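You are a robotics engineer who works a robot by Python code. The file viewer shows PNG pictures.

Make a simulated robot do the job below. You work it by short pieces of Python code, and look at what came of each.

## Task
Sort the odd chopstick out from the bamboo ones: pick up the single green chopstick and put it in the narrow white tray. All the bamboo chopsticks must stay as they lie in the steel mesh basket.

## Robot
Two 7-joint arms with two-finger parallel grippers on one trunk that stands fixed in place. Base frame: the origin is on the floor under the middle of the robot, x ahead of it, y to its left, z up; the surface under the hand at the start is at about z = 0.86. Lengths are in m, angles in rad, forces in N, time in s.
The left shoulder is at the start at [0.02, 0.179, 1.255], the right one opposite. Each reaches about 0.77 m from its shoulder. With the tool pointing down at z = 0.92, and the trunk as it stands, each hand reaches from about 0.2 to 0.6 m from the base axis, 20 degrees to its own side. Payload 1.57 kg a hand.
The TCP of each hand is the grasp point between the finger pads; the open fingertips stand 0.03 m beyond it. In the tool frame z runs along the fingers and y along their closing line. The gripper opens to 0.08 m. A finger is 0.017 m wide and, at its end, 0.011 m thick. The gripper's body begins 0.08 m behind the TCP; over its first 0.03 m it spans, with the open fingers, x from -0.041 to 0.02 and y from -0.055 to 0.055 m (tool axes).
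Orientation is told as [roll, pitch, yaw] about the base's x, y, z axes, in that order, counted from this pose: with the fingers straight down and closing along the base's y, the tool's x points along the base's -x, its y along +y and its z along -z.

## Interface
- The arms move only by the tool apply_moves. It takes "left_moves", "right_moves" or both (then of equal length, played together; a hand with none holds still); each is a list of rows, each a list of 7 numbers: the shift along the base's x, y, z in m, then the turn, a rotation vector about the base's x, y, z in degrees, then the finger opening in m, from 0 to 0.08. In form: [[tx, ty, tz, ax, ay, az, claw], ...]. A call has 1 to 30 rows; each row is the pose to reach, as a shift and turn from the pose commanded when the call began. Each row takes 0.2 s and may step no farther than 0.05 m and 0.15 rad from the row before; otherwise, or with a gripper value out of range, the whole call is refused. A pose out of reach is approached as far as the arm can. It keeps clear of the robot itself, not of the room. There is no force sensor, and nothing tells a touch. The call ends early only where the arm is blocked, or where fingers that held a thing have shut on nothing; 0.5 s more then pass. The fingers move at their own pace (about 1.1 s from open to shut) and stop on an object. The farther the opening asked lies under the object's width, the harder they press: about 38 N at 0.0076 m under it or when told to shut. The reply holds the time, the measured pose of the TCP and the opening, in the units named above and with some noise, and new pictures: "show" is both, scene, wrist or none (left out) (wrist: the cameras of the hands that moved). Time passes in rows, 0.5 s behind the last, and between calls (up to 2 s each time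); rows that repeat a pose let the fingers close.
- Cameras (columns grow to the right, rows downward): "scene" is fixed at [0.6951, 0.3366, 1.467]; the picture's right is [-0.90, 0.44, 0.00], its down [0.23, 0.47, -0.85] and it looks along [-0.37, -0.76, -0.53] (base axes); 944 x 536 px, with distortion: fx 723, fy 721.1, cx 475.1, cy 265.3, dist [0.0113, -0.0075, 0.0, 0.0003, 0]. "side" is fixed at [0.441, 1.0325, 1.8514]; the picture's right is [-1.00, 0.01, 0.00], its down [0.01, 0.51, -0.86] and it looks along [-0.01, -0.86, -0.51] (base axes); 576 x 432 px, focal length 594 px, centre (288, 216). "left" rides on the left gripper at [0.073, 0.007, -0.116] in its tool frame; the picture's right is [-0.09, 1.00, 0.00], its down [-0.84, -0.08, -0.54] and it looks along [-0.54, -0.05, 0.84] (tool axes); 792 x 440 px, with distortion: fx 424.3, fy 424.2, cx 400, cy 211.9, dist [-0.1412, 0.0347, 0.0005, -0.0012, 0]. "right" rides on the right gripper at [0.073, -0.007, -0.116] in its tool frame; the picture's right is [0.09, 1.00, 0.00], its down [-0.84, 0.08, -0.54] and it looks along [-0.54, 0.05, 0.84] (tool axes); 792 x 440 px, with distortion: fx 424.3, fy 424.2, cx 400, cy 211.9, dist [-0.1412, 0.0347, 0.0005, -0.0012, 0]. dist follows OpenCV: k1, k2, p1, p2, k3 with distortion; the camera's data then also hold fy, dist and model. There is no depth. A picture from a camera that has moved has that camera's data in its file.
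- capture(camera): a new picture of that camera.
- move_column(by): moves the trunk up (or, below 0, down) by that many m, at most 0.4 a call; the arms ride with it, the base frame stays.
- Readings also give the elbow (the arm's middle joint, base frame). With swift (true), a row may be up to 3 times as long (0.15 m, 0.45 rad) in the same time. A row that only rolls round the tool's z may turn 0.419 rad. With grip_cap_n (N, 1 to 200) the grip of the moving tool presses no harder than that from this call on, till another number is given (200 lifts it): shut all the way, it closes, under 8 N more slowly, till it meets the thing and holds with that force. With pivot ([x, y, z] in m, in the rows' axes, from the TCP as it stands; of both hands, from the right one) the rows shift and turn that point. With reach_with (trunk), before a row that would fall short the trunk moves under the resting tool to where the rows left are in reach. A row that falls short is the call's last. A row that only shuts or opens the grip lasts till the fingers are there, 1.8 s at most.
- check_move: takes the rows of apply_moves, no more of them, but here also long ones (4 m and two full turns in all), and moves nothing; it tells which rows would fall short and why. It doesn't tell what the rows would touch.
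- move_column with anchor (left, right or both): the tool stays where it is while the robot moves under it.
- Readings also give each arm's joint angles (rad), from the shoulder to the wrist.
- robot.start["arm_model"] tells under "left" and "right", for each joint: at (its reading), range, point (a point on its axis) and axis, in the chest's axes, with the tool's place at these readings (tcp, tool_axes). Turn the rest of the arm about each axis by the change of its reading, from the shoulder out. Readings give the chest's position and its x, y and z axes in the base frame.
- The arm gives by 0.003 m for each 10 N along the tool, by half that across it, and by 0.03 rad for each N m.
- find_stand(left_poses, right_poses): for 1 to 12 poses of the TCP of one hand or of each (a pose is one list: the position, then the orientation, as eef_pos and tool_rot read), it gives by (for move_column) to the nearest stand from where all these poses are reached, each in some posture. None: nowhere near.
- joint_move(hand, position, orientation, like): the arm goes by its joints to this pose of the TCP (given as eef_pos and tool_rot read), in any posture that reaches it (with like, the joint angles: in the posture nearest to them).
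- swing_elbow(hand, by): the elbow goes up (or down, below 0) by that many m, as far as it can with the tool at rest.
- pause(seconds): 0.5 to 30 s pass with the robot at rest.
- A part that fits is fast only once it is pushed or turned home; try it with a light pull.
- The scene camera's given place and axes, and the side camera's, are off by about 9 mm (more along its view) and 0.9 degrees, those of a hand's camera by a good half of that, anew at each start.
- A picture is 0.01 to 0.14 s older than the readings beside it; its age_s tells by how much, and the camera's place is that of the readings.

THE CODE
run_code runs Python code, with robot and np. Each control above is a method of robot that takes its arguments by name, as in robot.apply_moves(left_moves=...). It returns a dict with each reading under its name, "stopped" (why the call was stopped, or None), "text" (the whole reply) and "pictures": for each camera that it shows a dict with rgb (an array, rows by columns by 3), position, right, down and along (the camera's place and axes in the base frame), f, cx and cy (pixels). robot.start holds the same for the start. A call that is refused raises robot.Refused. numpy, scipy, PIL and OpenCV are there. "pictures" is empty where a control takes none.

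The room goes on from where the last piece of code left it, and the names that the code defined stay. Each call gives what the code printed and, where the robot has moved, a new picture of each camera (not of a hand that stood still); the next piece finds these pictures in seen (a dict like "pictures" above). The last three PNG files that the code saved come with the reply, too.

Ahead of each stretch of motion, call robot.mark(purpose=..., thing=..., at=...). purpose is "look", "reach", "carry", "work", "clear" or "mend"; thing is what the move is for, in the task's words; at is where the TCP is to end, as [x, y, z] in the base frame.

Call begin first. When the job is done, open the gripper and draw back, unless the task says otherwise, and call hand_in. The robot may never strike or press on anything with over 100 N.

Request:
begin()

```text
The code runs in /workdir/runs/start0.
time: 0.0
left_eef_pos: [0.3971, -0.0526, 1.237]
left_tool_rot: [0.0, 0.0, -0.001]
left_gripper_width: 0.0799
left_joint angles: [1.89, 0.098, -1.342, 1.286, -1.325, 1.899, -1.874]
left_elbow: [0.2954, 0.1812, 1.3518]
right_eef_pos: [0.3075, -0.3645, 1.1963]
right_tool_rot: [0.001, 0.001, 0.0]
right_gripper_width: 0.0797
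right_joint angles: [-0.012, 2.011, 0.209, 1.892, 2.049, -1.604, 0.379]
right_elbow: [0.0479, -0.439, 1.3859]
trunk travel left (down, up): [-0.308, 0.262]
chest position: [-0.0007, -0.0005, 1.2548]
chest axes: [[1.0, 0.0002, 0.0], [-0.0002, 1.0, 0.0], [0.0, 0.0, 1.0]]
at 0 s; pictures: scene, right, left, side
```

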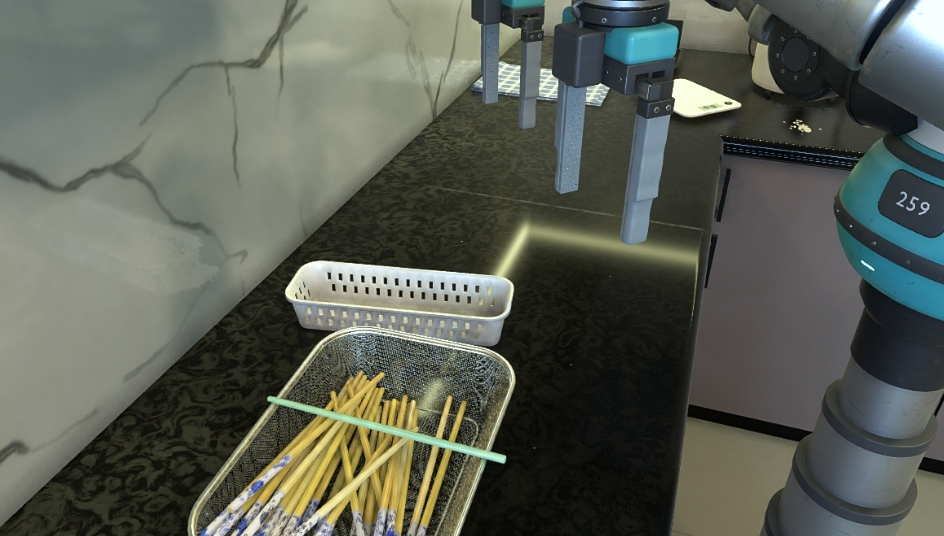

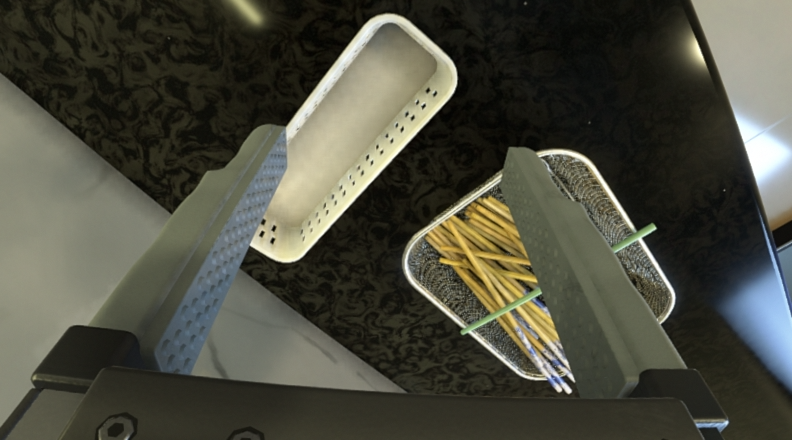

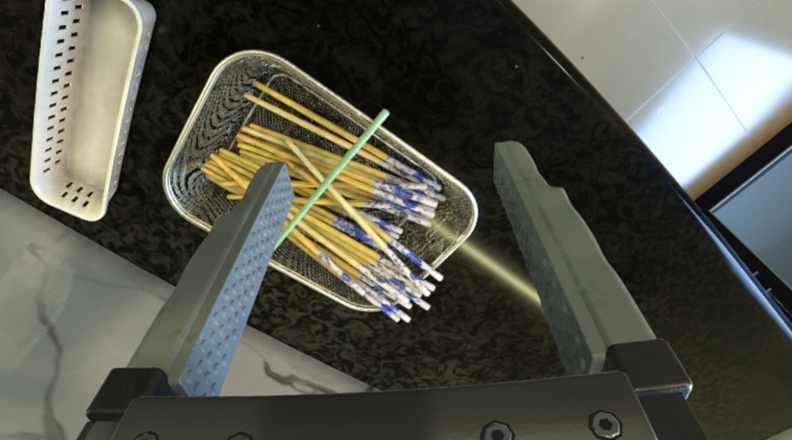

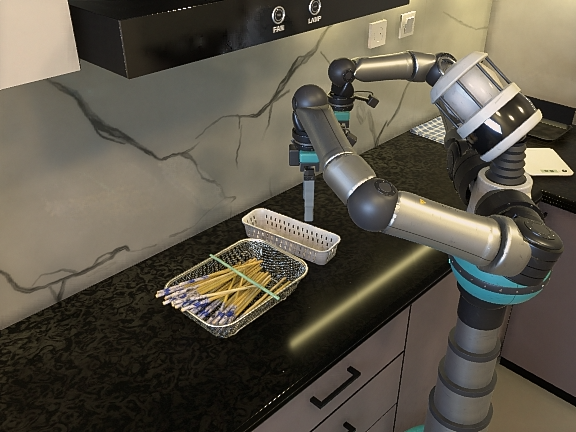

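```python
import cv2, numpy as np
from PIL import Image
S=robot.start
print(S.keys())
P0=S['pictures']
for k,p in P0.items():
    print(k,{a:(b if a!='rgb' else b.shape) for a,b in p.items()})
print(S['arm_model'])
def crop(p,box,s,name):
    im=Image.fromarray(np.asarray(p['rgb']).astype(np.uint8)).crop(box)
    im=im.resize((im.width*s,im.height*s),Image.BICUBIC); im.save(name)
crop(P0['scene'],(170,240,540,536),3,'a.png')
crop(P0['left'],(0,0,500,340),3,'b.png')
crop(P0['right'],(230,0,700,410),3,'c.png')
```

```text
dict_keys(['stopped', 'text', 'time', 'left_eef_pos', 'left_tool_rot', 'left_gripper_width', 'left_joint angles', 'left_elbow', 'right_eef_pos', 'right_tool_rot', 'right_gripper_width', 'right_joint angles', 'right_elbow', 'trunk travel left (down, up)', 'chest position', 'chest axes', 'pictures', 'arm_model'])
scene {'position': array([0.6951, 0.3366, 1.467 ]), 'right': array([-0.8993,  0.4373,  0.    ]), 'down': array([ 0.2307,  0.4743, -0.8496]), 'along': array([-0.3715, -0.764 , -0.5275]), 'f': 723.0, 'cx': 475.1, 'cy': 265.3, 'fy': 721.1, 'dist': array([ 0.0113, -0.0075,  0.    ,  0.0003,  0.    ]), 'model': 'radial', 'age_s': 0.12, 'rgb': (536, 944, 3)}
right {'position': array([ 0.235 , -0.3699,  1.3125]), 'right': array([-9.310e-02,  9.956e-01, -6.000e-04]), 'down': array([0.8366, 0.0786, 0.5423]), 'along': array([ 0.54  ,  0.05  , -0.8401]), 'f': 424.3, 'cx': 400.0, 'cy': 211.9, 'fy': 424.2, 'dist': array([-0.1412,  0.0347,  0.0005, -0.0012,  0.    ]), 'model': 'radial', 'age_s': 0.121, 'rgb': (440, 792, 3)}
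left {'position': array([ 0.3232, -0.0451,  1.3512]), 'right': array([9.230e-02, 9.957e-01, 3.000e-04]), 'down': array([ 0.8376, -0.0778,  0.5408]), 'along': array([ 0.5385, -0.0496, -0.8412]), 'f': 424.3, 'cx': 400.0, 'cy': 211.9, 'fy': 424.2, 'dist': array([-0.1412,  0.0347,  0.0005, -0.0012,  0.    ]), 'model': 'radial', 'age_s': 0.117, 'rgb': (440, 792, 3)}
side {'position': array([0.441 , 1.0325, 1.8514]), 'right': array([-0.9999,  0.0117,  0.    ]), 'down': array([ 0.006 ,  0.5147, -0.8574]), 'along': array([-0.0101, -0.8573, -0.5147]), 'f': 593.5, 'cx': 288.0, 'cy': 216.0, 'age_s': 0.118, 'rgb': (432, 576, 3)}
{'left': {'at': [1.89002, 0.09791, -1.34268, 1.28683, -1.32418, 1.89892, -1.87448], 'range': [[-1.15192, 2.96706], [-0.40143, 2.56563], [-2.56563, 2.56563], [0.03491, 2.51327], [-2.86234, 2.86234], [-2.00713, 2.00713], [-3.00197, 3.00197]], 'point': [[0.02, 0.1132, 0.0], [0.02, 0.1792, 0.0], [0.1026, 0.1878, 0.0273], [0.2957, 0.1802, 0.0979], [0.3456, 0.1129, 0.1321], [0.3975, -0.0522, 0.191], [0.3975, -0.0522, 0.136]], 'axis': [[0.0, -1.0, 0.0], [-0.3138, 0.0, 0.9495], [-0.945, -0.0978, -0.3123], [0.3266, -0.225, -0.918], [-0.2835, 0.9032, -0.3222], [0.9541, 0.2995, 0.0001], [-0.0001, 0.0, 1.0]], 'slides': [False, False, False, False, False, False, False], 'tcp': [0.3975, -0.0522, -0.019], 'tool_axes': [[-1.0, -0.0005, -0.0001], [-0.0005, 1.0, 0.0], [0.0001, 0.0, -1.0]]}, 'right': {'at': [-0.01274, 2.01044, 0.20961, 1.89211, 2.04832, -1.60308, 0.37891], 'range': [[-1.15192, 2.96706], [-0.40143, 2.56563], [-2.56563, 2.56563], [0.03491, 2.51327], [-2.86234, 2.86234], [-2.00713, 2.00713], [-3.00197, 3.00197]], 'point': [[0.02, -0.1132, 0.0], [0.02, -0.1792, 0.0], [0.0205, -0.2583, 0.0372], [0.0493, -0.4402, 0.1289], [0.1381, -0.4319, 0.1447], [0.3078, -0.3643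, 0.1506], [0.3078, -0.3643, 0.0956]], 'axis': [[0.0, -1.0, 0.0], [-0.9999, 0.0, 0.0127], [0.0054, -0.9049, 0.4256], [-0.1967, 0.4163, 0.8877], [0.9285, 0.3698, 0.0323], [0.37, -0.929, 0.0], [0.0001, 0.0, -1.0]], 'slides': [False, False, False, False, False, False, False], 'tcp': [0.3079, -0.3643, -0.0594], 'tool_axes': [[-1.0, -0.0002, -0.0001], [-0.0002, 1.0, 0.0], [0.0001, 0.0, -1.0]]}}
at 0 s; pictures: a.png, b.png, c.png
```

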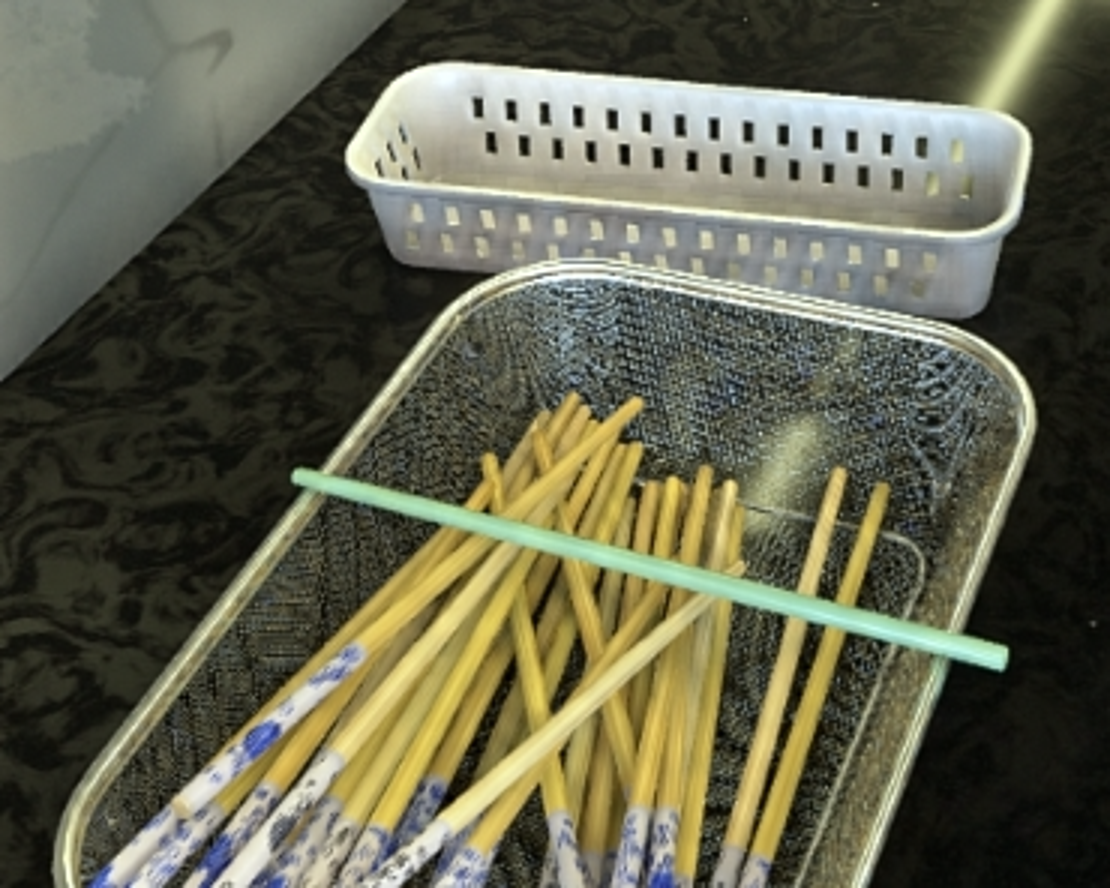

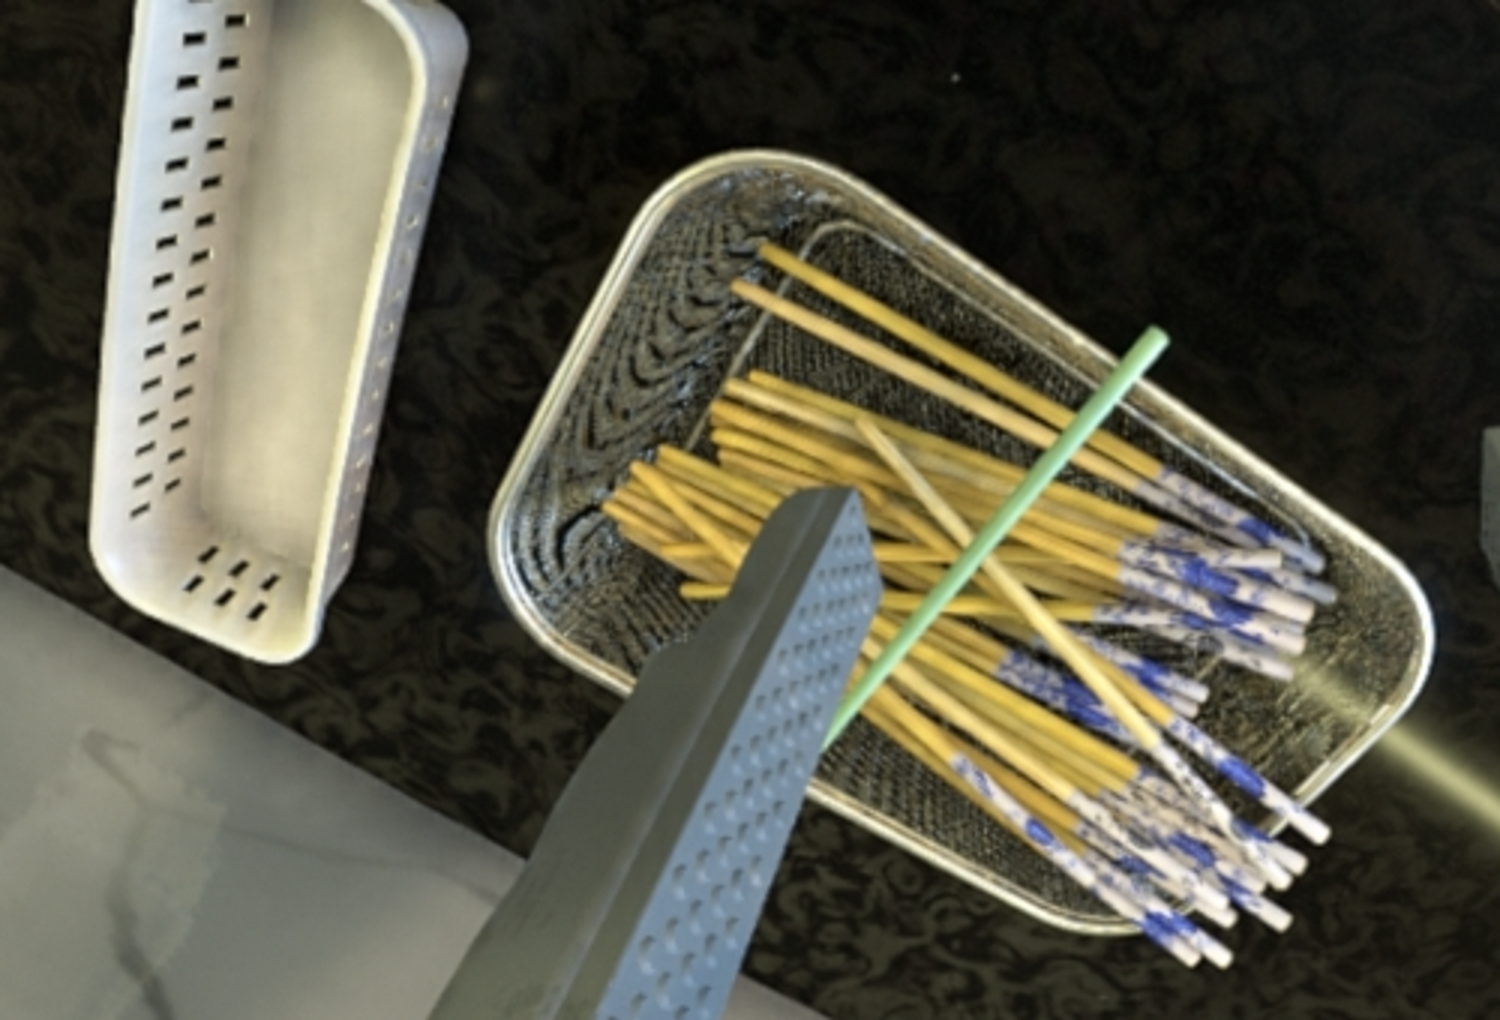

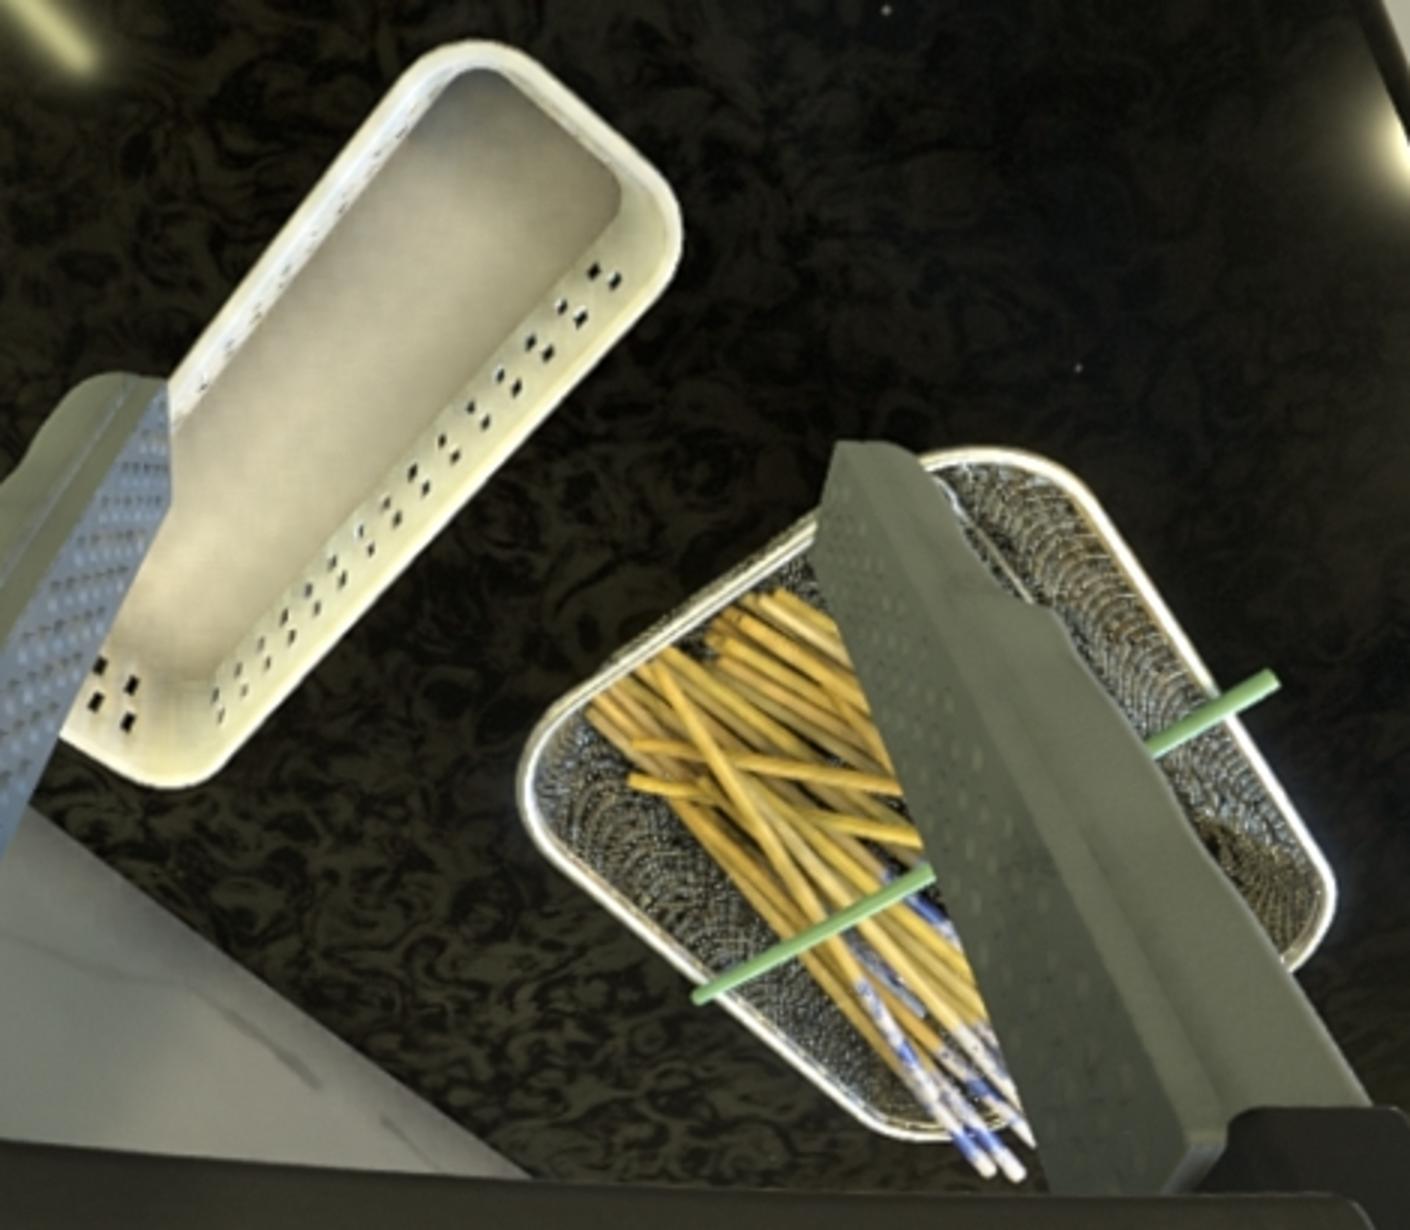

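```python
def K(p): return np.array([[p['f'],0,p['cx']],[0,p.get('fy',p['f']),p['cy']],[0,0,1.]])
def D(p): return np.array(p.get('dist',np.zeros(5)),float)
def Rm(p): return np.array([p['right'],p['down'],p['along']])
def ray(p,uv):
    n=cv2.undistortPointsIter(np.array([[uv]],float),K(p),D(p),None,None,(3,100,1e-9))[0,0]
    d=Rm(p).T@np.array([n[0],n[1],1]); return np.array(p['position']),d/np.linalg.norm(d)
def proj(p,X):
    X=np.atleast_2d(X).astype(float); c=(X-p['position'])@Rm(p).T
    return cv2.projectPoints(c,np.zeros(3),np.zeros(3),K(p),D(p))[0][:,0]
def tri(obs):
    A=np.zeros((3,3));b=np.zeros(3);rs=[ray(p,uv) for p,uv in obs]
    for o,d in rs:
        M=np.eye(3)-np.outer(d,d);A+=M;b+=M@o
    X=np.linalg.solve(A,b)
    return X,[round(float(np.linalg.norm(np.cross(X-o,d))),4) for o,d in rs]
def onz(p,uv,z):
    o,d=ray(p,uv);return o+d*(z-o[2])/d[2]
np.set_printoptions(precision=4,suppress=True)
sc,le,ri,si=[P0[k] for k in('scene','left','right','side')]
A=lambda x,y:(170+x/3-.33,240+y/3-.33)
B=lambda x,y:(x/3-.33,y/3-.33)
C=lambda x,y:(230+x/3-.33,y/3-.33)
print('thick',tri([(sc,A(1006,658)),(le,B(1158,333)),(ri,C(1275,678))]))
print('thick',tri([(le,B(1158,333)),(ri,C(1275,678))]))
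print('thick',tri([(sc,A(1006,658)),(le,B(1158,333)),(ri,C(1275,678)),(si,(279,298))]))
print('thin',tri([(sc,A(294,476)),(ri,C(695,998))]))
print('thin',tri([(sc,A(294,476)),(ri,C(695,998)),(si,(209.5,255))]))
print('tip1',tri([(sc,A(882,486)),(le,B(762,248))]))
print('tip2',tri([(sc,A(838,470)),(le,B(734,286))]))
print('tip3',tri([(sc,A(742,568)),(le,B(860,421))]))
print('tip4',tri([(sc,A(640,401)),(le,B(634,467)),(ri,C(655,662))]))
crop(si,(140,190,360,350),6,'a.png')
```

```text
thick (array([ 0.4587, -0.0746,  0.9581]), [0.0057, 0.0033, 0.0036])
thick (array([ 0.4587, -0.0713,  0.9536]), [0.0011, 0.0011])
thick (array([ 0.4559, -0.0752,  0.9591]), [0.0073, 0.0044, 0.0017, 0.0066])
thin (array([ 0.6396, -0.2574,  0.9563]), [0.004, 0.004])
thin (array([ 0.6366, -0.258 ,  0.9574]), [0.0059, 0.0031, 0.0039])
tip1 (array([ 0.4347, -0.2182,  0.9008]), [0.0054, 0.0054])
tip2 (array([ 0.4469, -0.2317,  0.9024]), [0.0054, 0.0054])
tip3 (array([ 0.5017, -0.1941,  0.9088]), [0.0047, 0.0047])
tip4 (array([ 0.5054, -0.2895,  0.9107]), [0.007, 0.0056, 0.0049])
at 0 s; pictures: a.png
```

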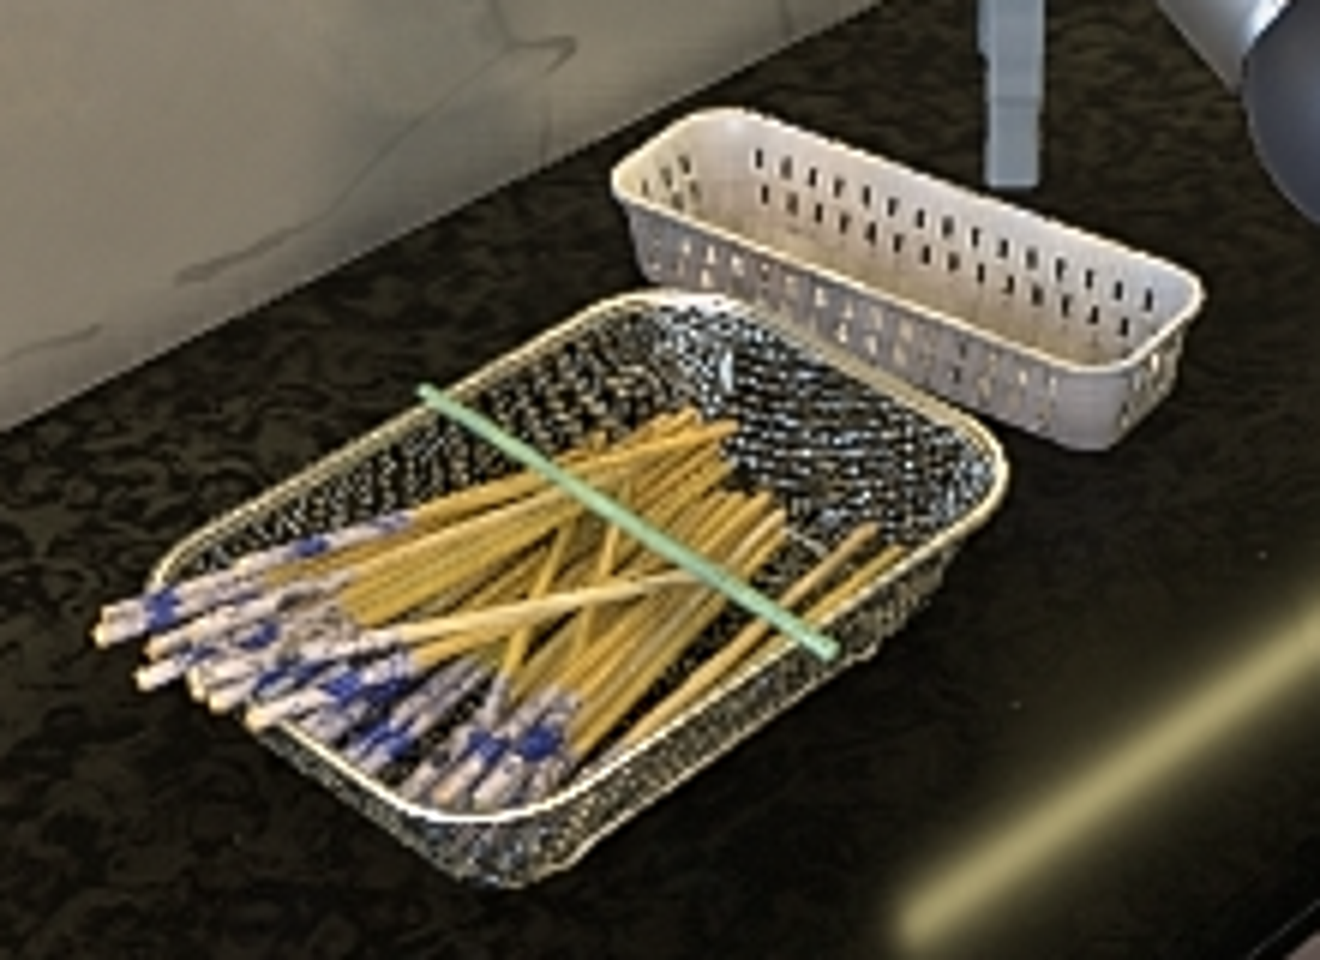

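```python
from PIL import ImageDraw
from scipy.spatial.transform import Rotation as Ro
R0=np.diag([-1.,1,-1])
def toolR(rpy): return Ro.from_euler('xyz',rpy).as_matrix()@R0
def tips(r,h):
    R=toolR(r[h+'_tool_rot']);t=np.array(r[h+'_eef_pos']);w=r[h+'_gripper_width']/2
    return np.array([t+R@np.array([sx*.0085,sy*(w+o),.03]) for sy in(-1,1) for o in(0,.011) for sx in(-1,1)])
def cropd(p,box,s,pts=None,lines=None):
    im=Image.fromarray(np.asarray(p['rgb']).astype(np.uint8)).crop(box)
    im=im.resize((im.width*s,im.height*s),Image.BICUBIC);d=ImageDraw.Draw(im)
    f=lambda X:(proj(p,X)+.5-np.array(box[:2]))*s
    if pts is not None:
        for i,(u,v) in enumerate(f(pts)):
            d.ellipse([u-2,v-2,u+2,v+2],fill='red');d.text((u+3,v),str(i),fill='yellow')
    if lines is not None:
        for L in lines: d.line([tuple(x) for x in f(L)],fill='red')
    return im
T=np.vstack([tips(S,'left'),tips(S,'right')])
cropd(sc,(470,80,670,260),6,T).save('a.png')
im=Image.new('RGB',(1600,1000))
im.paste(cropd(le,(230,120,550,220),5,T[:8]),(0,0));im.paste(cropd(ri,(230,110,550,210),5,T[8:]),(0,500));im.save('b.png')
cropd(si,(280,170,360,240),10,T).save('c.png')
```

```text
at 0 s; pictures: a.png, b.png, c.png
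```

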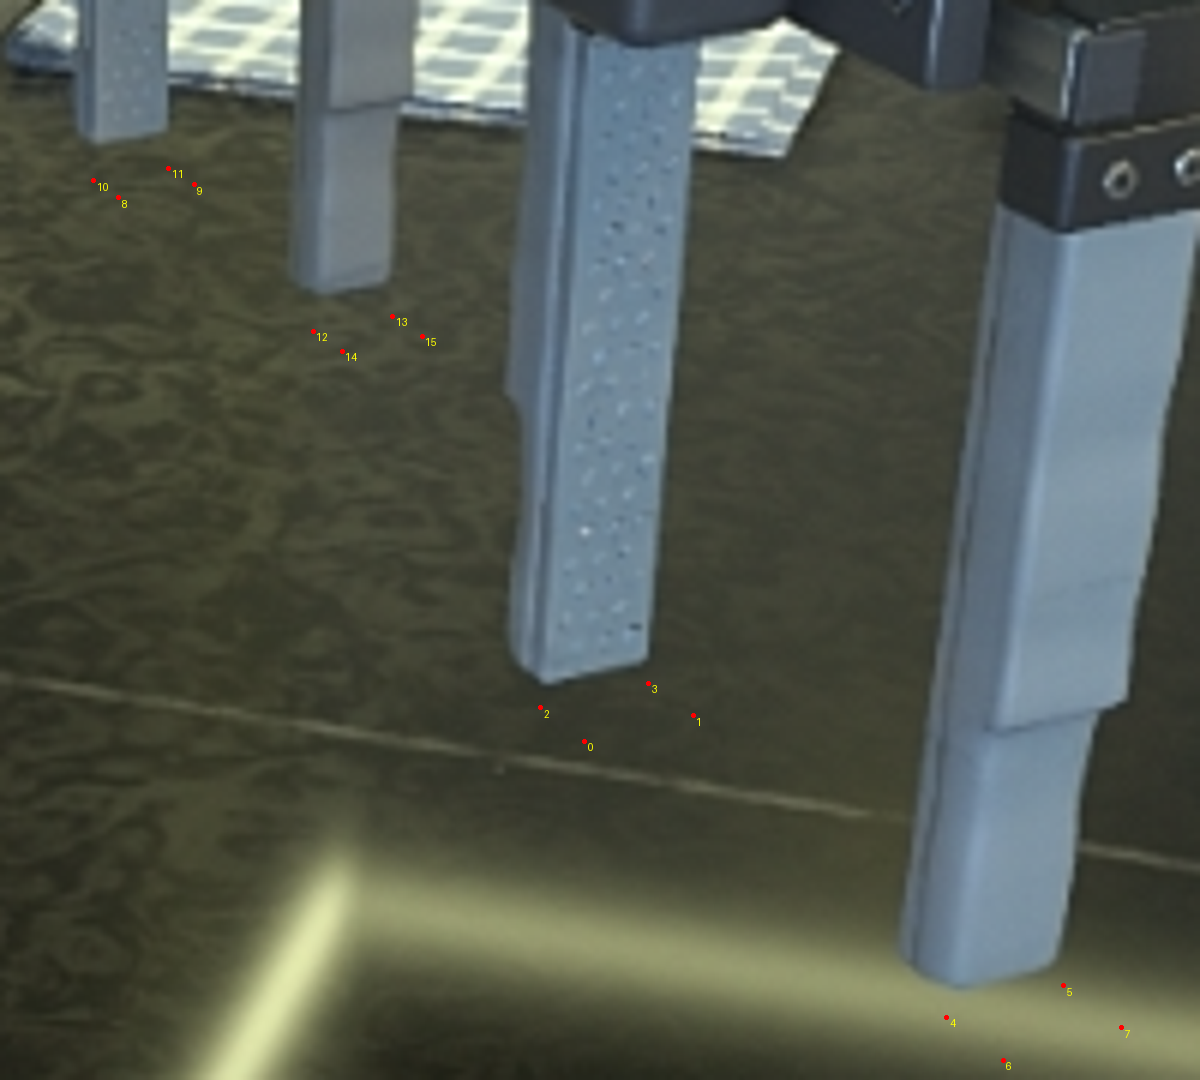

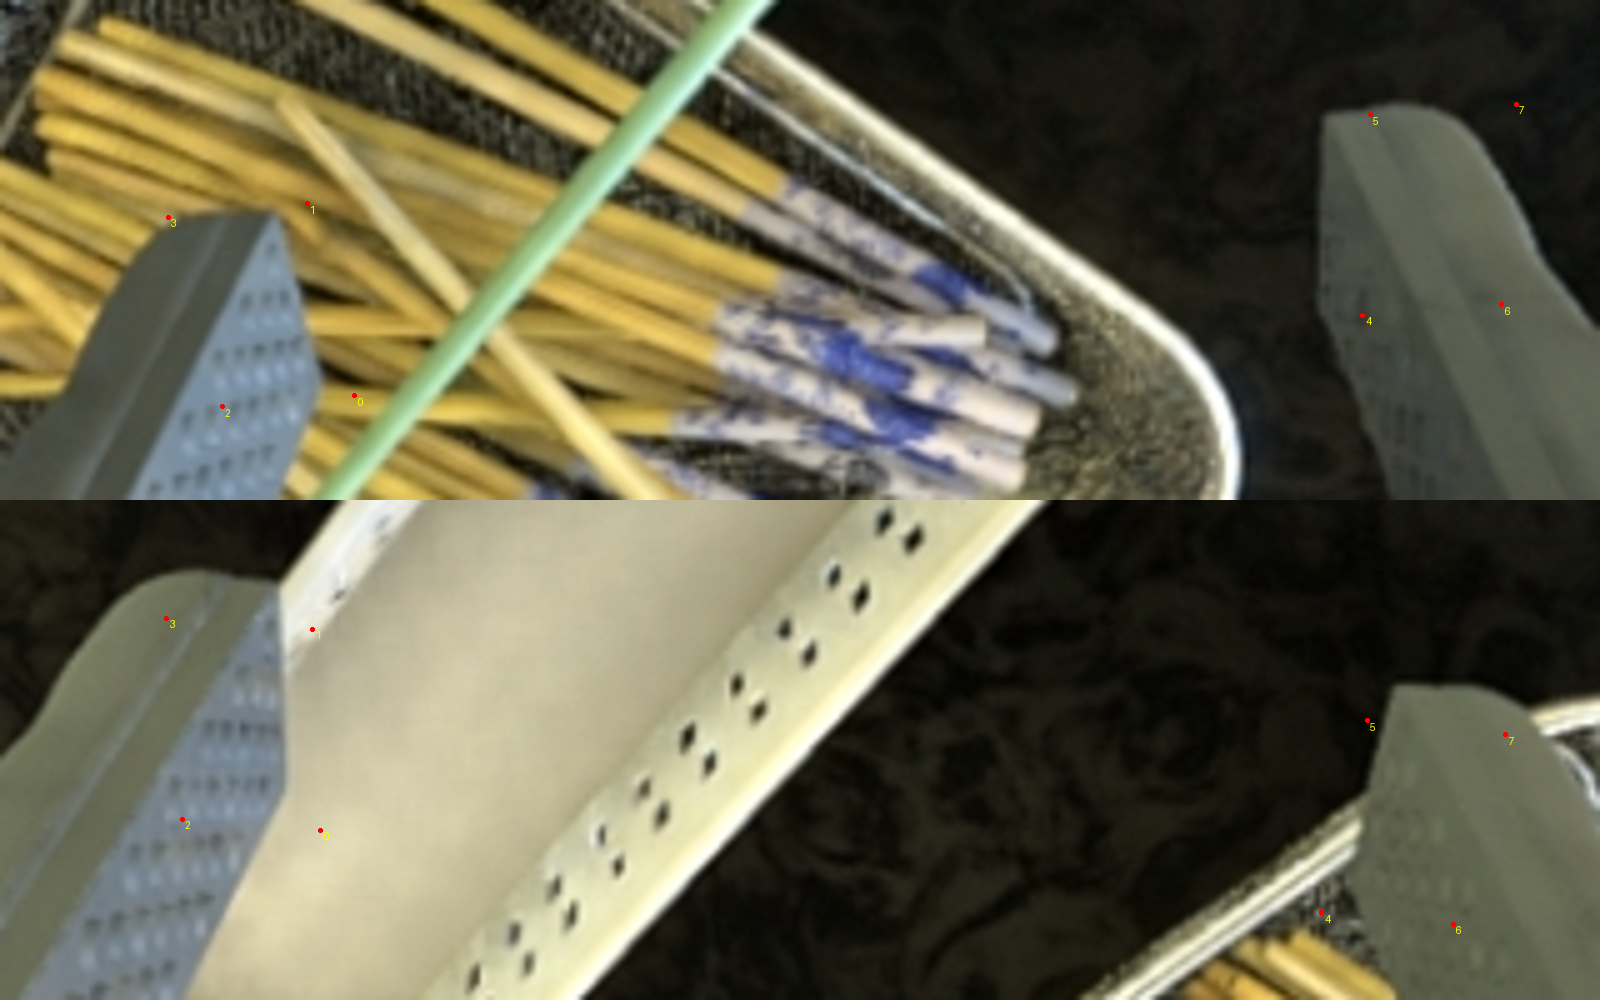

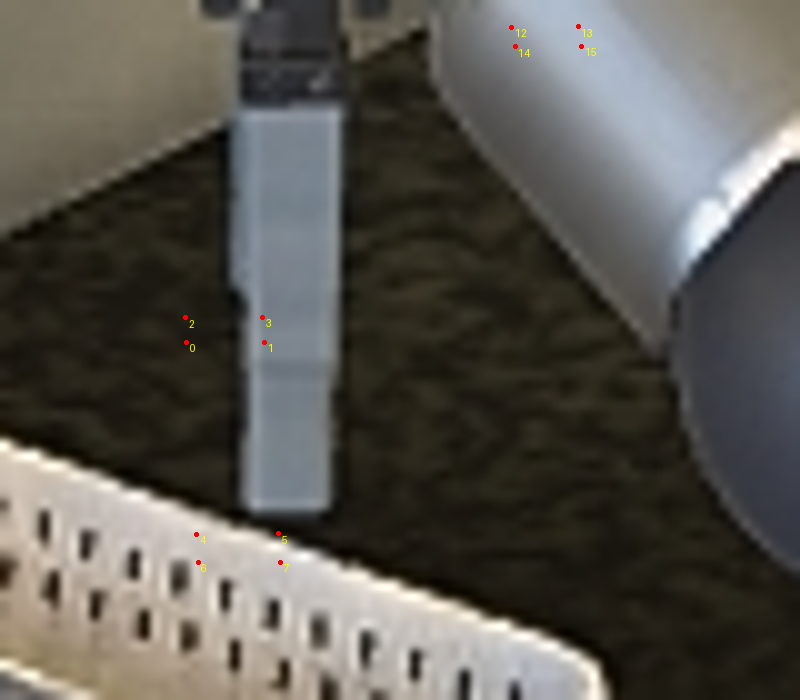

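```python
from scipy.optimize import least_squares
cv=lambda x0,y0,s:(lambda x,y:(x0+x/s-.5,y0+y/s-.5))
A=cv(170,240,3);B=cv(0,0,3);C=cv(230,0,3);E=cv(140,190,6)
a6=cv(470,80,6);l5=cv(230,120,5);r5=cv(230,10,5);s10=cv(280,170,10)
known=[('scene',T[0],a6(546,686)),('scene',T[1],a6(649,660)),('scene',T[4],a6(899,955)),('scene',T[8],a6(96,144)),('scene',T[9],a6(168,131)),('scene',T[12],a6(290,277)),
('left',T[1],l5(275,211)),('left',T[0],l5(323,392)),('left',T[5],l5(1324,114)),('left',T[4],l5(1317,305)),
('right',T[9],r5(279,582)),('right',T[8],r5(288,785)),('right',T[13],r5(1393,685)),('right',T[12],r5(1351,868)),
('side',(T[6]+T[7])/2,s10(287,516))]
feat={'thick':dict(scene=A(1006,658),left=B(1158,333),right=C(1275,678),side=E(836,655)),
'thin':dict(scene=A(294,476),right=C(695,998),side=E(420,390)),
't1':dict(scene=A(882,486),left=B(762,248)),'t2':dict(scene=A(838,470),left=B(734,286),side=E(873,527)),
't3':dict(scene=A(742,568),left=B(860,421)),'t4':dict(scene=A(640,401),left=B(634,467),right=C(655,662),side=E(736,427)),
'u0':dict(scene=A(478,106),left=B(140,513),side=E(759,158)),'u6':dict(scene=A(680,126),left=B(158,316),side=E(919,218)),'u13':dict(scene=A(922,147),left=B(194,39),side=E(1118,288)),
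'l0':dict(scene=A(491,142),left=B(173,486),side=E(765,192)),'l12':dict(scene=A(897,179),left=B(228,63),side=E(1095,315)),
'n14':dict(scene=A(930,262),right=C(615,280)),'n7':dict(scene=A(670,236),right=C(397,519)),'n0':dict(scene=A(417,212),right=C(220,715)),
'e1':dict(left=B(258,611),right=C(128,721),scene=A(379,165)),'e2':dict(left=B(225,599),right=C(95,702),scene=A(392,152)),'e3':dict(left=B(270,582),right=C(132,685)),
'b1':dict(left=B(1228,963),right=C(1020,1177)),'b2':dict(left=B(1196,962),right=C(990,1173)),
'speck':dict(left=B(955,77),right=C(1078,368))}
del feat['speck']
names=list(P0);fn=list(feat)
def adj(p,x):
    q=dict(p);R=Ro.from_rotvec(x[3:]).as_matrix();q['position']=p['position']+x[:3]
    for k in('right','down','along'):q[k]=R@p[k]
    return q
def res(x):
    cams={n:adj(P0[n],x[6*i:6*i+6]) for i,n in enumerate(names)};r=[]
    for i,n in enumerate(names):
        s=1 if n in('scene','side') else .55
        r+=list(x[6*i:6*i+3]/(.006*s))+list(x[6*i+3:6*i+6]/(.01*s))
    for n,X,uv in known:r+=list((proj(cams[n],X)[0]-uv)/1.5)
    for j,f in enumerate(fn):
        for n,uv in feat[f].items():r+=list((proj(cams[n],x[24+3*j:27+3*j])[0]-uv)/.7)
    return np.array(r)
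x0=np.r_[np.zeros(24),np.concatenate([tri([(P0[n],uv) for n,uv in feat[f].items()])[0] for f in fn])]
o=least_squares(res,x0,loss='soft_l1',x_scale=.01)
print(np.round(o.fun,1))
cams={n:adj(P0[n],o.x[6*i:6*i+6]) for i,n in enumerate(names)}
for i,n in enumerate(names):print(n,o.x[6*i:6*i+6])
F={f:o.x[24+3*j:27+3*j] for j,f in enumerate(fn)}
for f in F:print(f,F[f])
print(np.linalg.norm(F['thick']-F['thin']))
print('speck',tri([(cams['left'],B(955,77)),(cams['right'],C(1078,368))]))
```

```text
[ 0.4  1.6  0.8  1.3 -0.3 -0.2  1.8  0.1 -1.7  0.1 -0.2  1.1 -0.2  1.1
  0.6 -0.4 -0.  -0.7  0.4 -0.3 -0.   0.9 -0.4  0.4  0.1 -0.3  0.6 -0.2
 -0.2 -0.1 -0.1 -0.   0.2  0.  -0.4  0.   0.2 -0.8  0.3  0.2 -0.2 -0.1
  0.3  0.9  0.5 -0.9  0.4  0.6 -0.2 -0.8 -1.4  1.8 -0.  -0.1 -0.1  0.2
 -0.  -0.1  0.2 -0.2 -0.3 -0.7  0.1  0.  -0.2  0.3  0.3  0.4  0.4  0.2
 -0.3  0.3  0.3  0.2 -0.2  0.1 -0.3 -0.1 -0.4 -0.3  0.3 -0.4 -0.4  0.2
 -0.2 -1.5  0.1  0.7  0.1 -0.1 -0.1 -0.1  0.1 -0.2 -0.1 -0.1 -0.2 -0.2
  0.2 -0.2  0.2 -0.1  0.1 -0.  -0.1  0.2  0.1  0.3 -0.1 -0.3  0.1 -0.1
  0.   0.3  0.2  0.2 -0.2  0.2  0.   0.1 -0.1 -0.   0.1 -0.1 -0.2 -0.1
  0.1 -0.1 -0.2 -0.1  0.1 -0.2 -0.5  0.5 -0.2  0.3  1.   1.8  0.4 -0.2
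 -0.1 -0.  -0.1 -0.4 -0.   0.1  0.  -0.1 -0.   0.2  0.1 -0.3 -0.1  0.3
  0.1 -0.3]
scene [ 0.0024  0.0095  0.0046  0.013  -0.0032 -0.002 ]
right [ 0.006   0.0002 -0.0056  0.0007 -0.001   0.006 ]
left [-0.0006  0.0037  0.002  -0.0022 -0.0003 -0.0041]
side [ 0.0025 -0.0018 -0.0003  0.0085 -0.0042  0.0043]
thick [ 0.4613 -0.07    0.9487]
thin [ 0.6442 -0.2523  0.9476]
t1 [ 0.4342 -0.2189  0.8846]
t2 [ 0.4466 -0.2328  0.8864]
t3 [ 0.5031 -0.1936  0.8944]
t4 [ 0.508  -0.2875  0.9022]
u0 [ 0.5038 -0.5251  0.9003]
u6 [ 0.422  -0.47    0.8982]
u13 [ 0.327  -0.4025  0.8992]
l0 [ 0.5007 -0.5208  0.8813]
l12 [ 0.3374 -0.4075  0.8807]
n14 [ 0.3622 -0.3234  0.898 ]
n7 [ 0.4572 -0.3896  0.8986]
n0 [ 0.5523 -0.456   0.8984]
e1 [ 0.5586 -0.4935  0.9001]
e2 [ 0.5504 -0.5063  0.8995]
e3 [ 0.5529 -0.4956  0.8826]
b1 [ 0.7505 -0.0716  0.957 ]
b2 [ 0.7513 -0.0861  0.9544]
0.2582425054853682
speck (array([ 0.3854, -0.1393,  0.8611]), [0.0003, 0.0003])
at 0 s; pictures: none, as the robot has not moved
```

```python
for n in cams: cams[n]['rgb']=P0[n]['rgb']
def top(p,c,ang,z,L=.2,W=.08,s=2500):
    u=np.array([np.cos(ang),np.sin(ang),0]);v=np.array([-u[1],u[0],0])
    a,b=np.meshgrid(np.arange(-L,L,1/s),np.arange(W,-W,-1/s))
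    X=np.array([c[0],c[1],z])+a[...,None]*u+b[...,None]*v
    uv=proj(p,X.reshape(-1,3)).reshape(*a.shape,2).astype(np.float32)
    im=cv2.remap(np.asarray(p['rgb']).astype(np.uint8),uv[...,0],uv[...,1],cv2.INTER_CUBIC)
    for t in np.arange(-.15,.151,.05):
        cv2.line(im,(int((t+L)*s),0),(int((t+L)*s),im.shape[0]),(255,0,0),1)
        cv2.line(im,(0,int((W-t)*s)),(im.shape[1],int((W-t)*s)),(255,0,0),1)
    return im
tc=(F['n7']+F['u6']+(F['u13']-F['u0'])/13)/2;d=F['n0']-F['n14'];ta=np.arctan2(d[1],d[0]);print(tc,np.degrees(ta))
ims=[top(cams[n],tc,ta,.922) for n in names]
Image.fromarray(np.vstack([np.hstack(ims[:2]),np.hstack(ims[2:])])).save('a.png')
gc=(F['thick']+F['thin'])/2;d=F['thin']-F['thick'];ga=np.arctan2(d[1],d[0]);print(gc,np.degrees(ga))
ims=[top(cams[n],gc,ga,.948) for n in names]
Image.fromarray(np.vstack([np.hstack(ims[:2]),np.hstack(ims[2:])])).save('b.png')
print('wall',onz(cams['right'],(0,73),.86),onz(cams['right'],(405,392),.86),onz(cams['left'],(0,189),.86),onz(cams['left'],(370,388),.86))
```

```text
[ 0.4328 -0.4251  0.8984] -34.87691530845619
[ 0.5528 -0.1611  0.9482] -44.916301995329405
wall [ 0.3844 -0.8172  0.86  ] [ 0.9103 -0.2938  0.86  ] [ 0.5402 -0.6661  0.86  ] [ 1.0397 -0.1703  0.86  ]
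at 0 s; pictures: a.png, b.png
```

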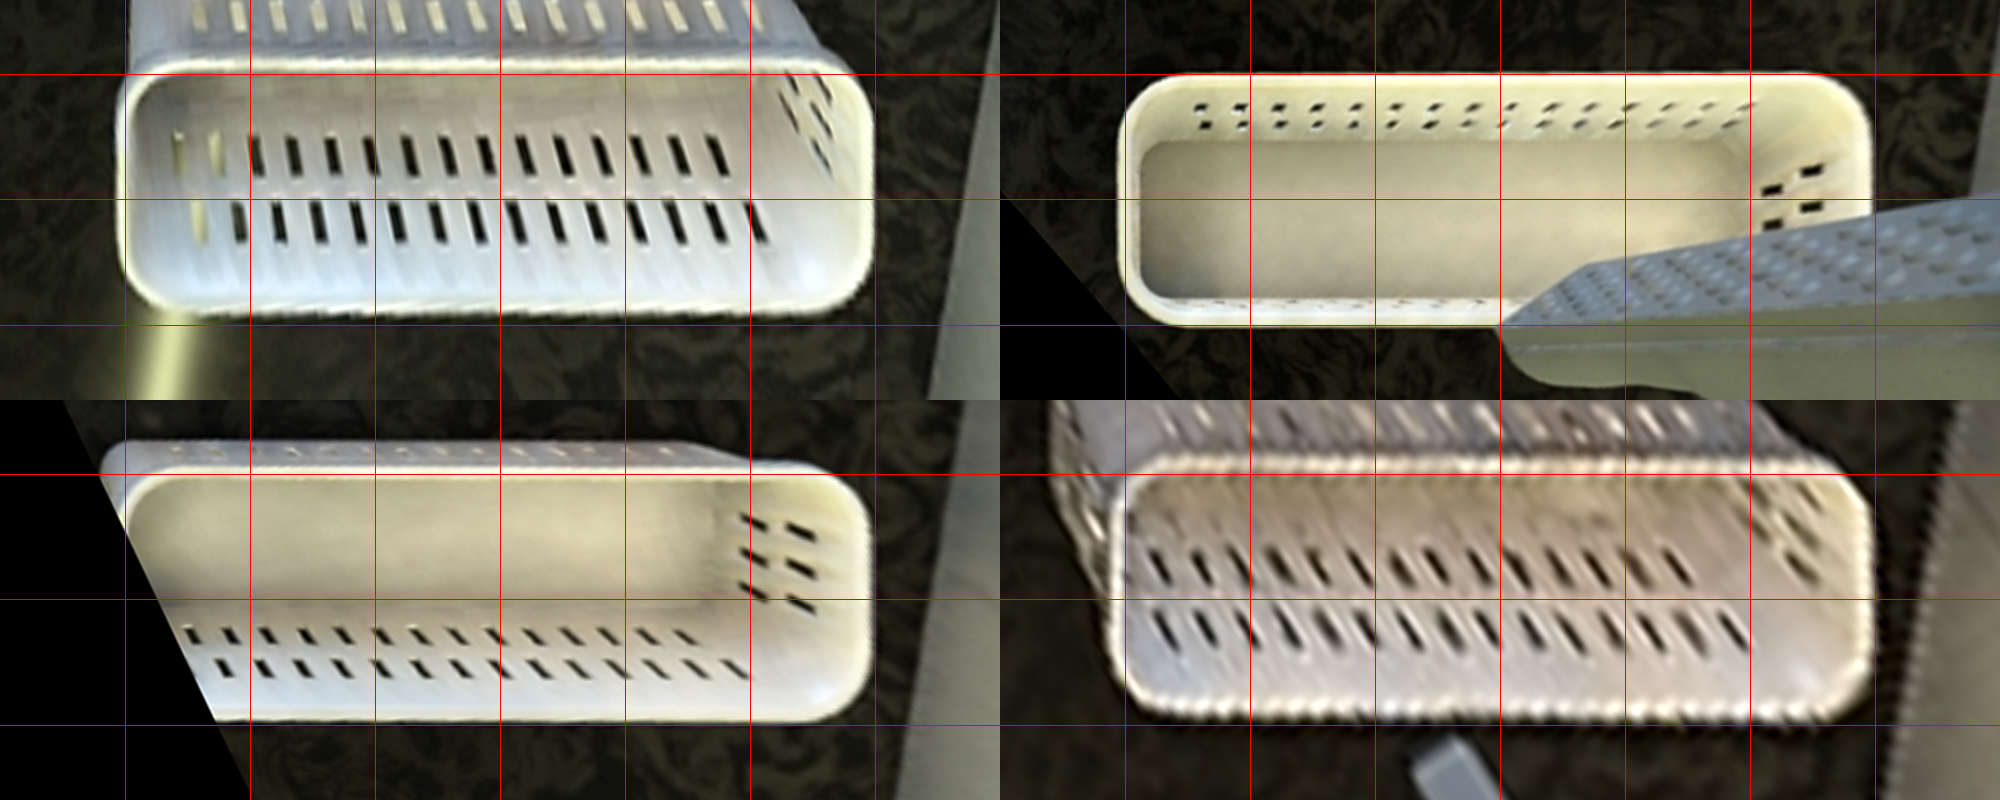

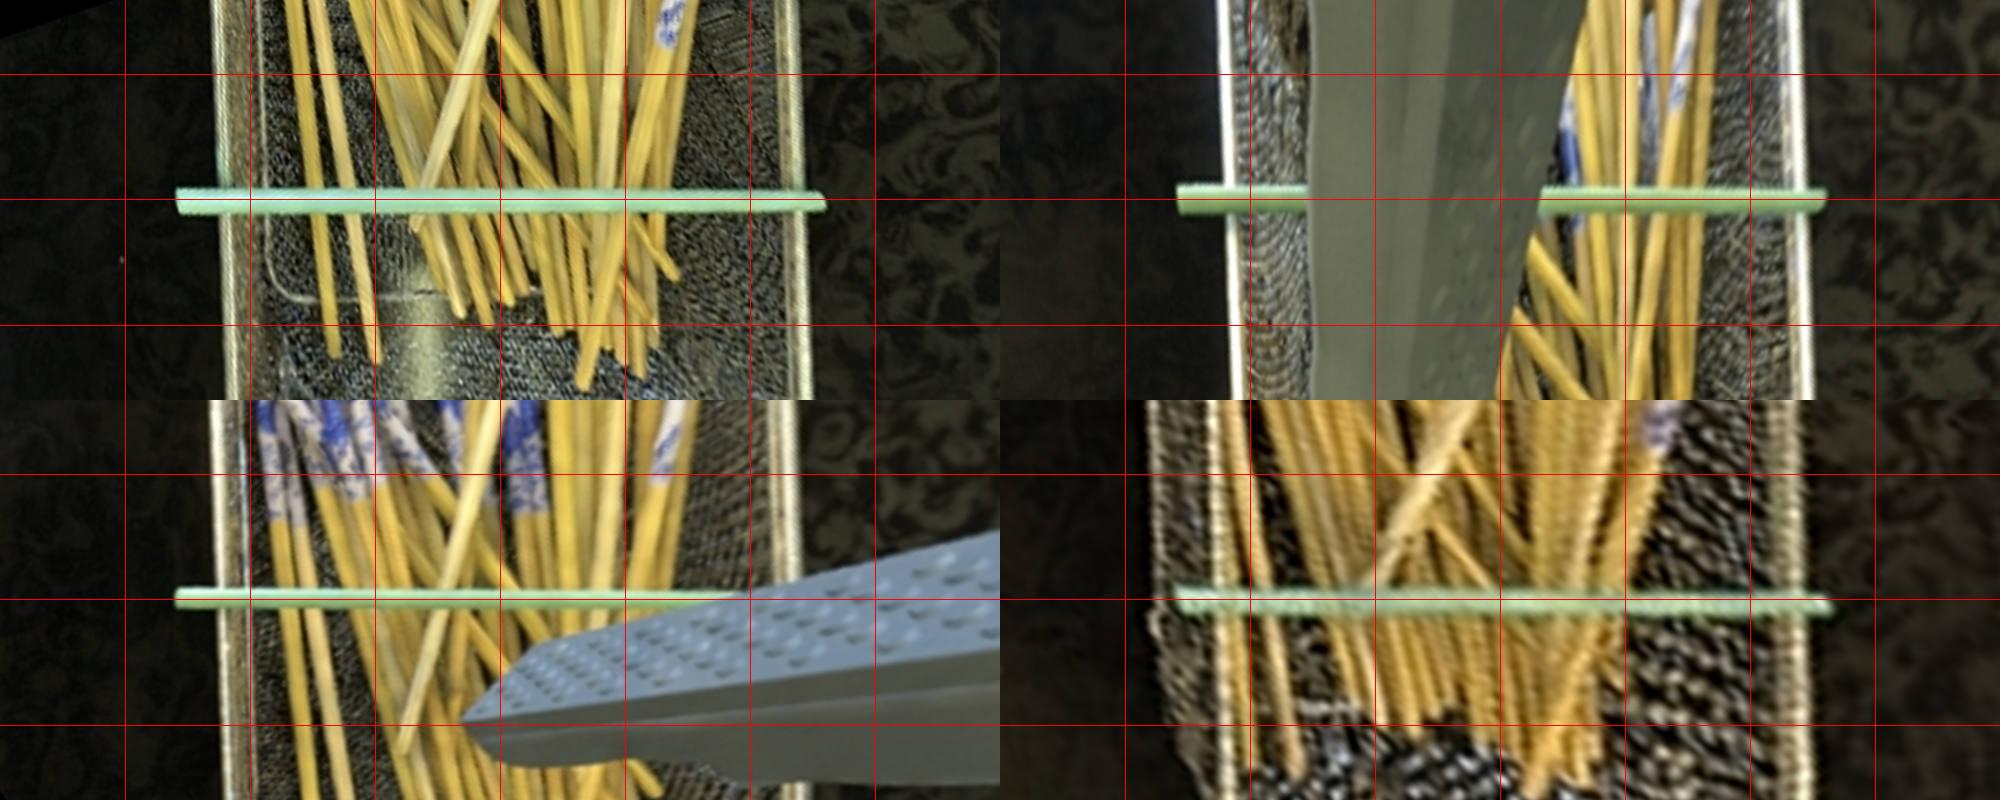

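```python
ims=[top(cams[n],tc,ta,.863,s=4000) for n in ('right','left')]
Image.fromarray(np.vstack(ims)).save('a.png')
gu=np.array([np.cos(ga),np.sin(ga),0]);tu=np.array([np.cos(ta),np.sin(ta),0])
G=gc-.01*gu+[0,0,.024]
p0=np.array(S['right_eef_pos'])
pre=G+[0,0,.05];PL=np.r_[(tc-.012*tu)[:2],.896]
row=lambda p,yaw,w:list(p-p0)+[0,0,yaw,w]
print(G,PL)
print(robot.check_move(right_moves=[row(pre,-45,.03),row(G,-45,.03),row(pre,-45,.0),row(PL+[0,0,.11],-35,0),row(PL,-35,0)])['text'])
```

```text
[ 0.5457 -0.1541  0.9722] [ 0.4229 -0.4182  0.896 ]
right hand would fall short: row 1, 2, 3, 4, 5 (row 1: joint 1, 2 at its end (1 is at the shoulder); short by 0.082 m and 0.192 rad; another posture of the arm reaches the last pose; with reach_with the robot looks for a place from which the rows are in reach)
at 0 s; pictures: scene, side, a.png
```

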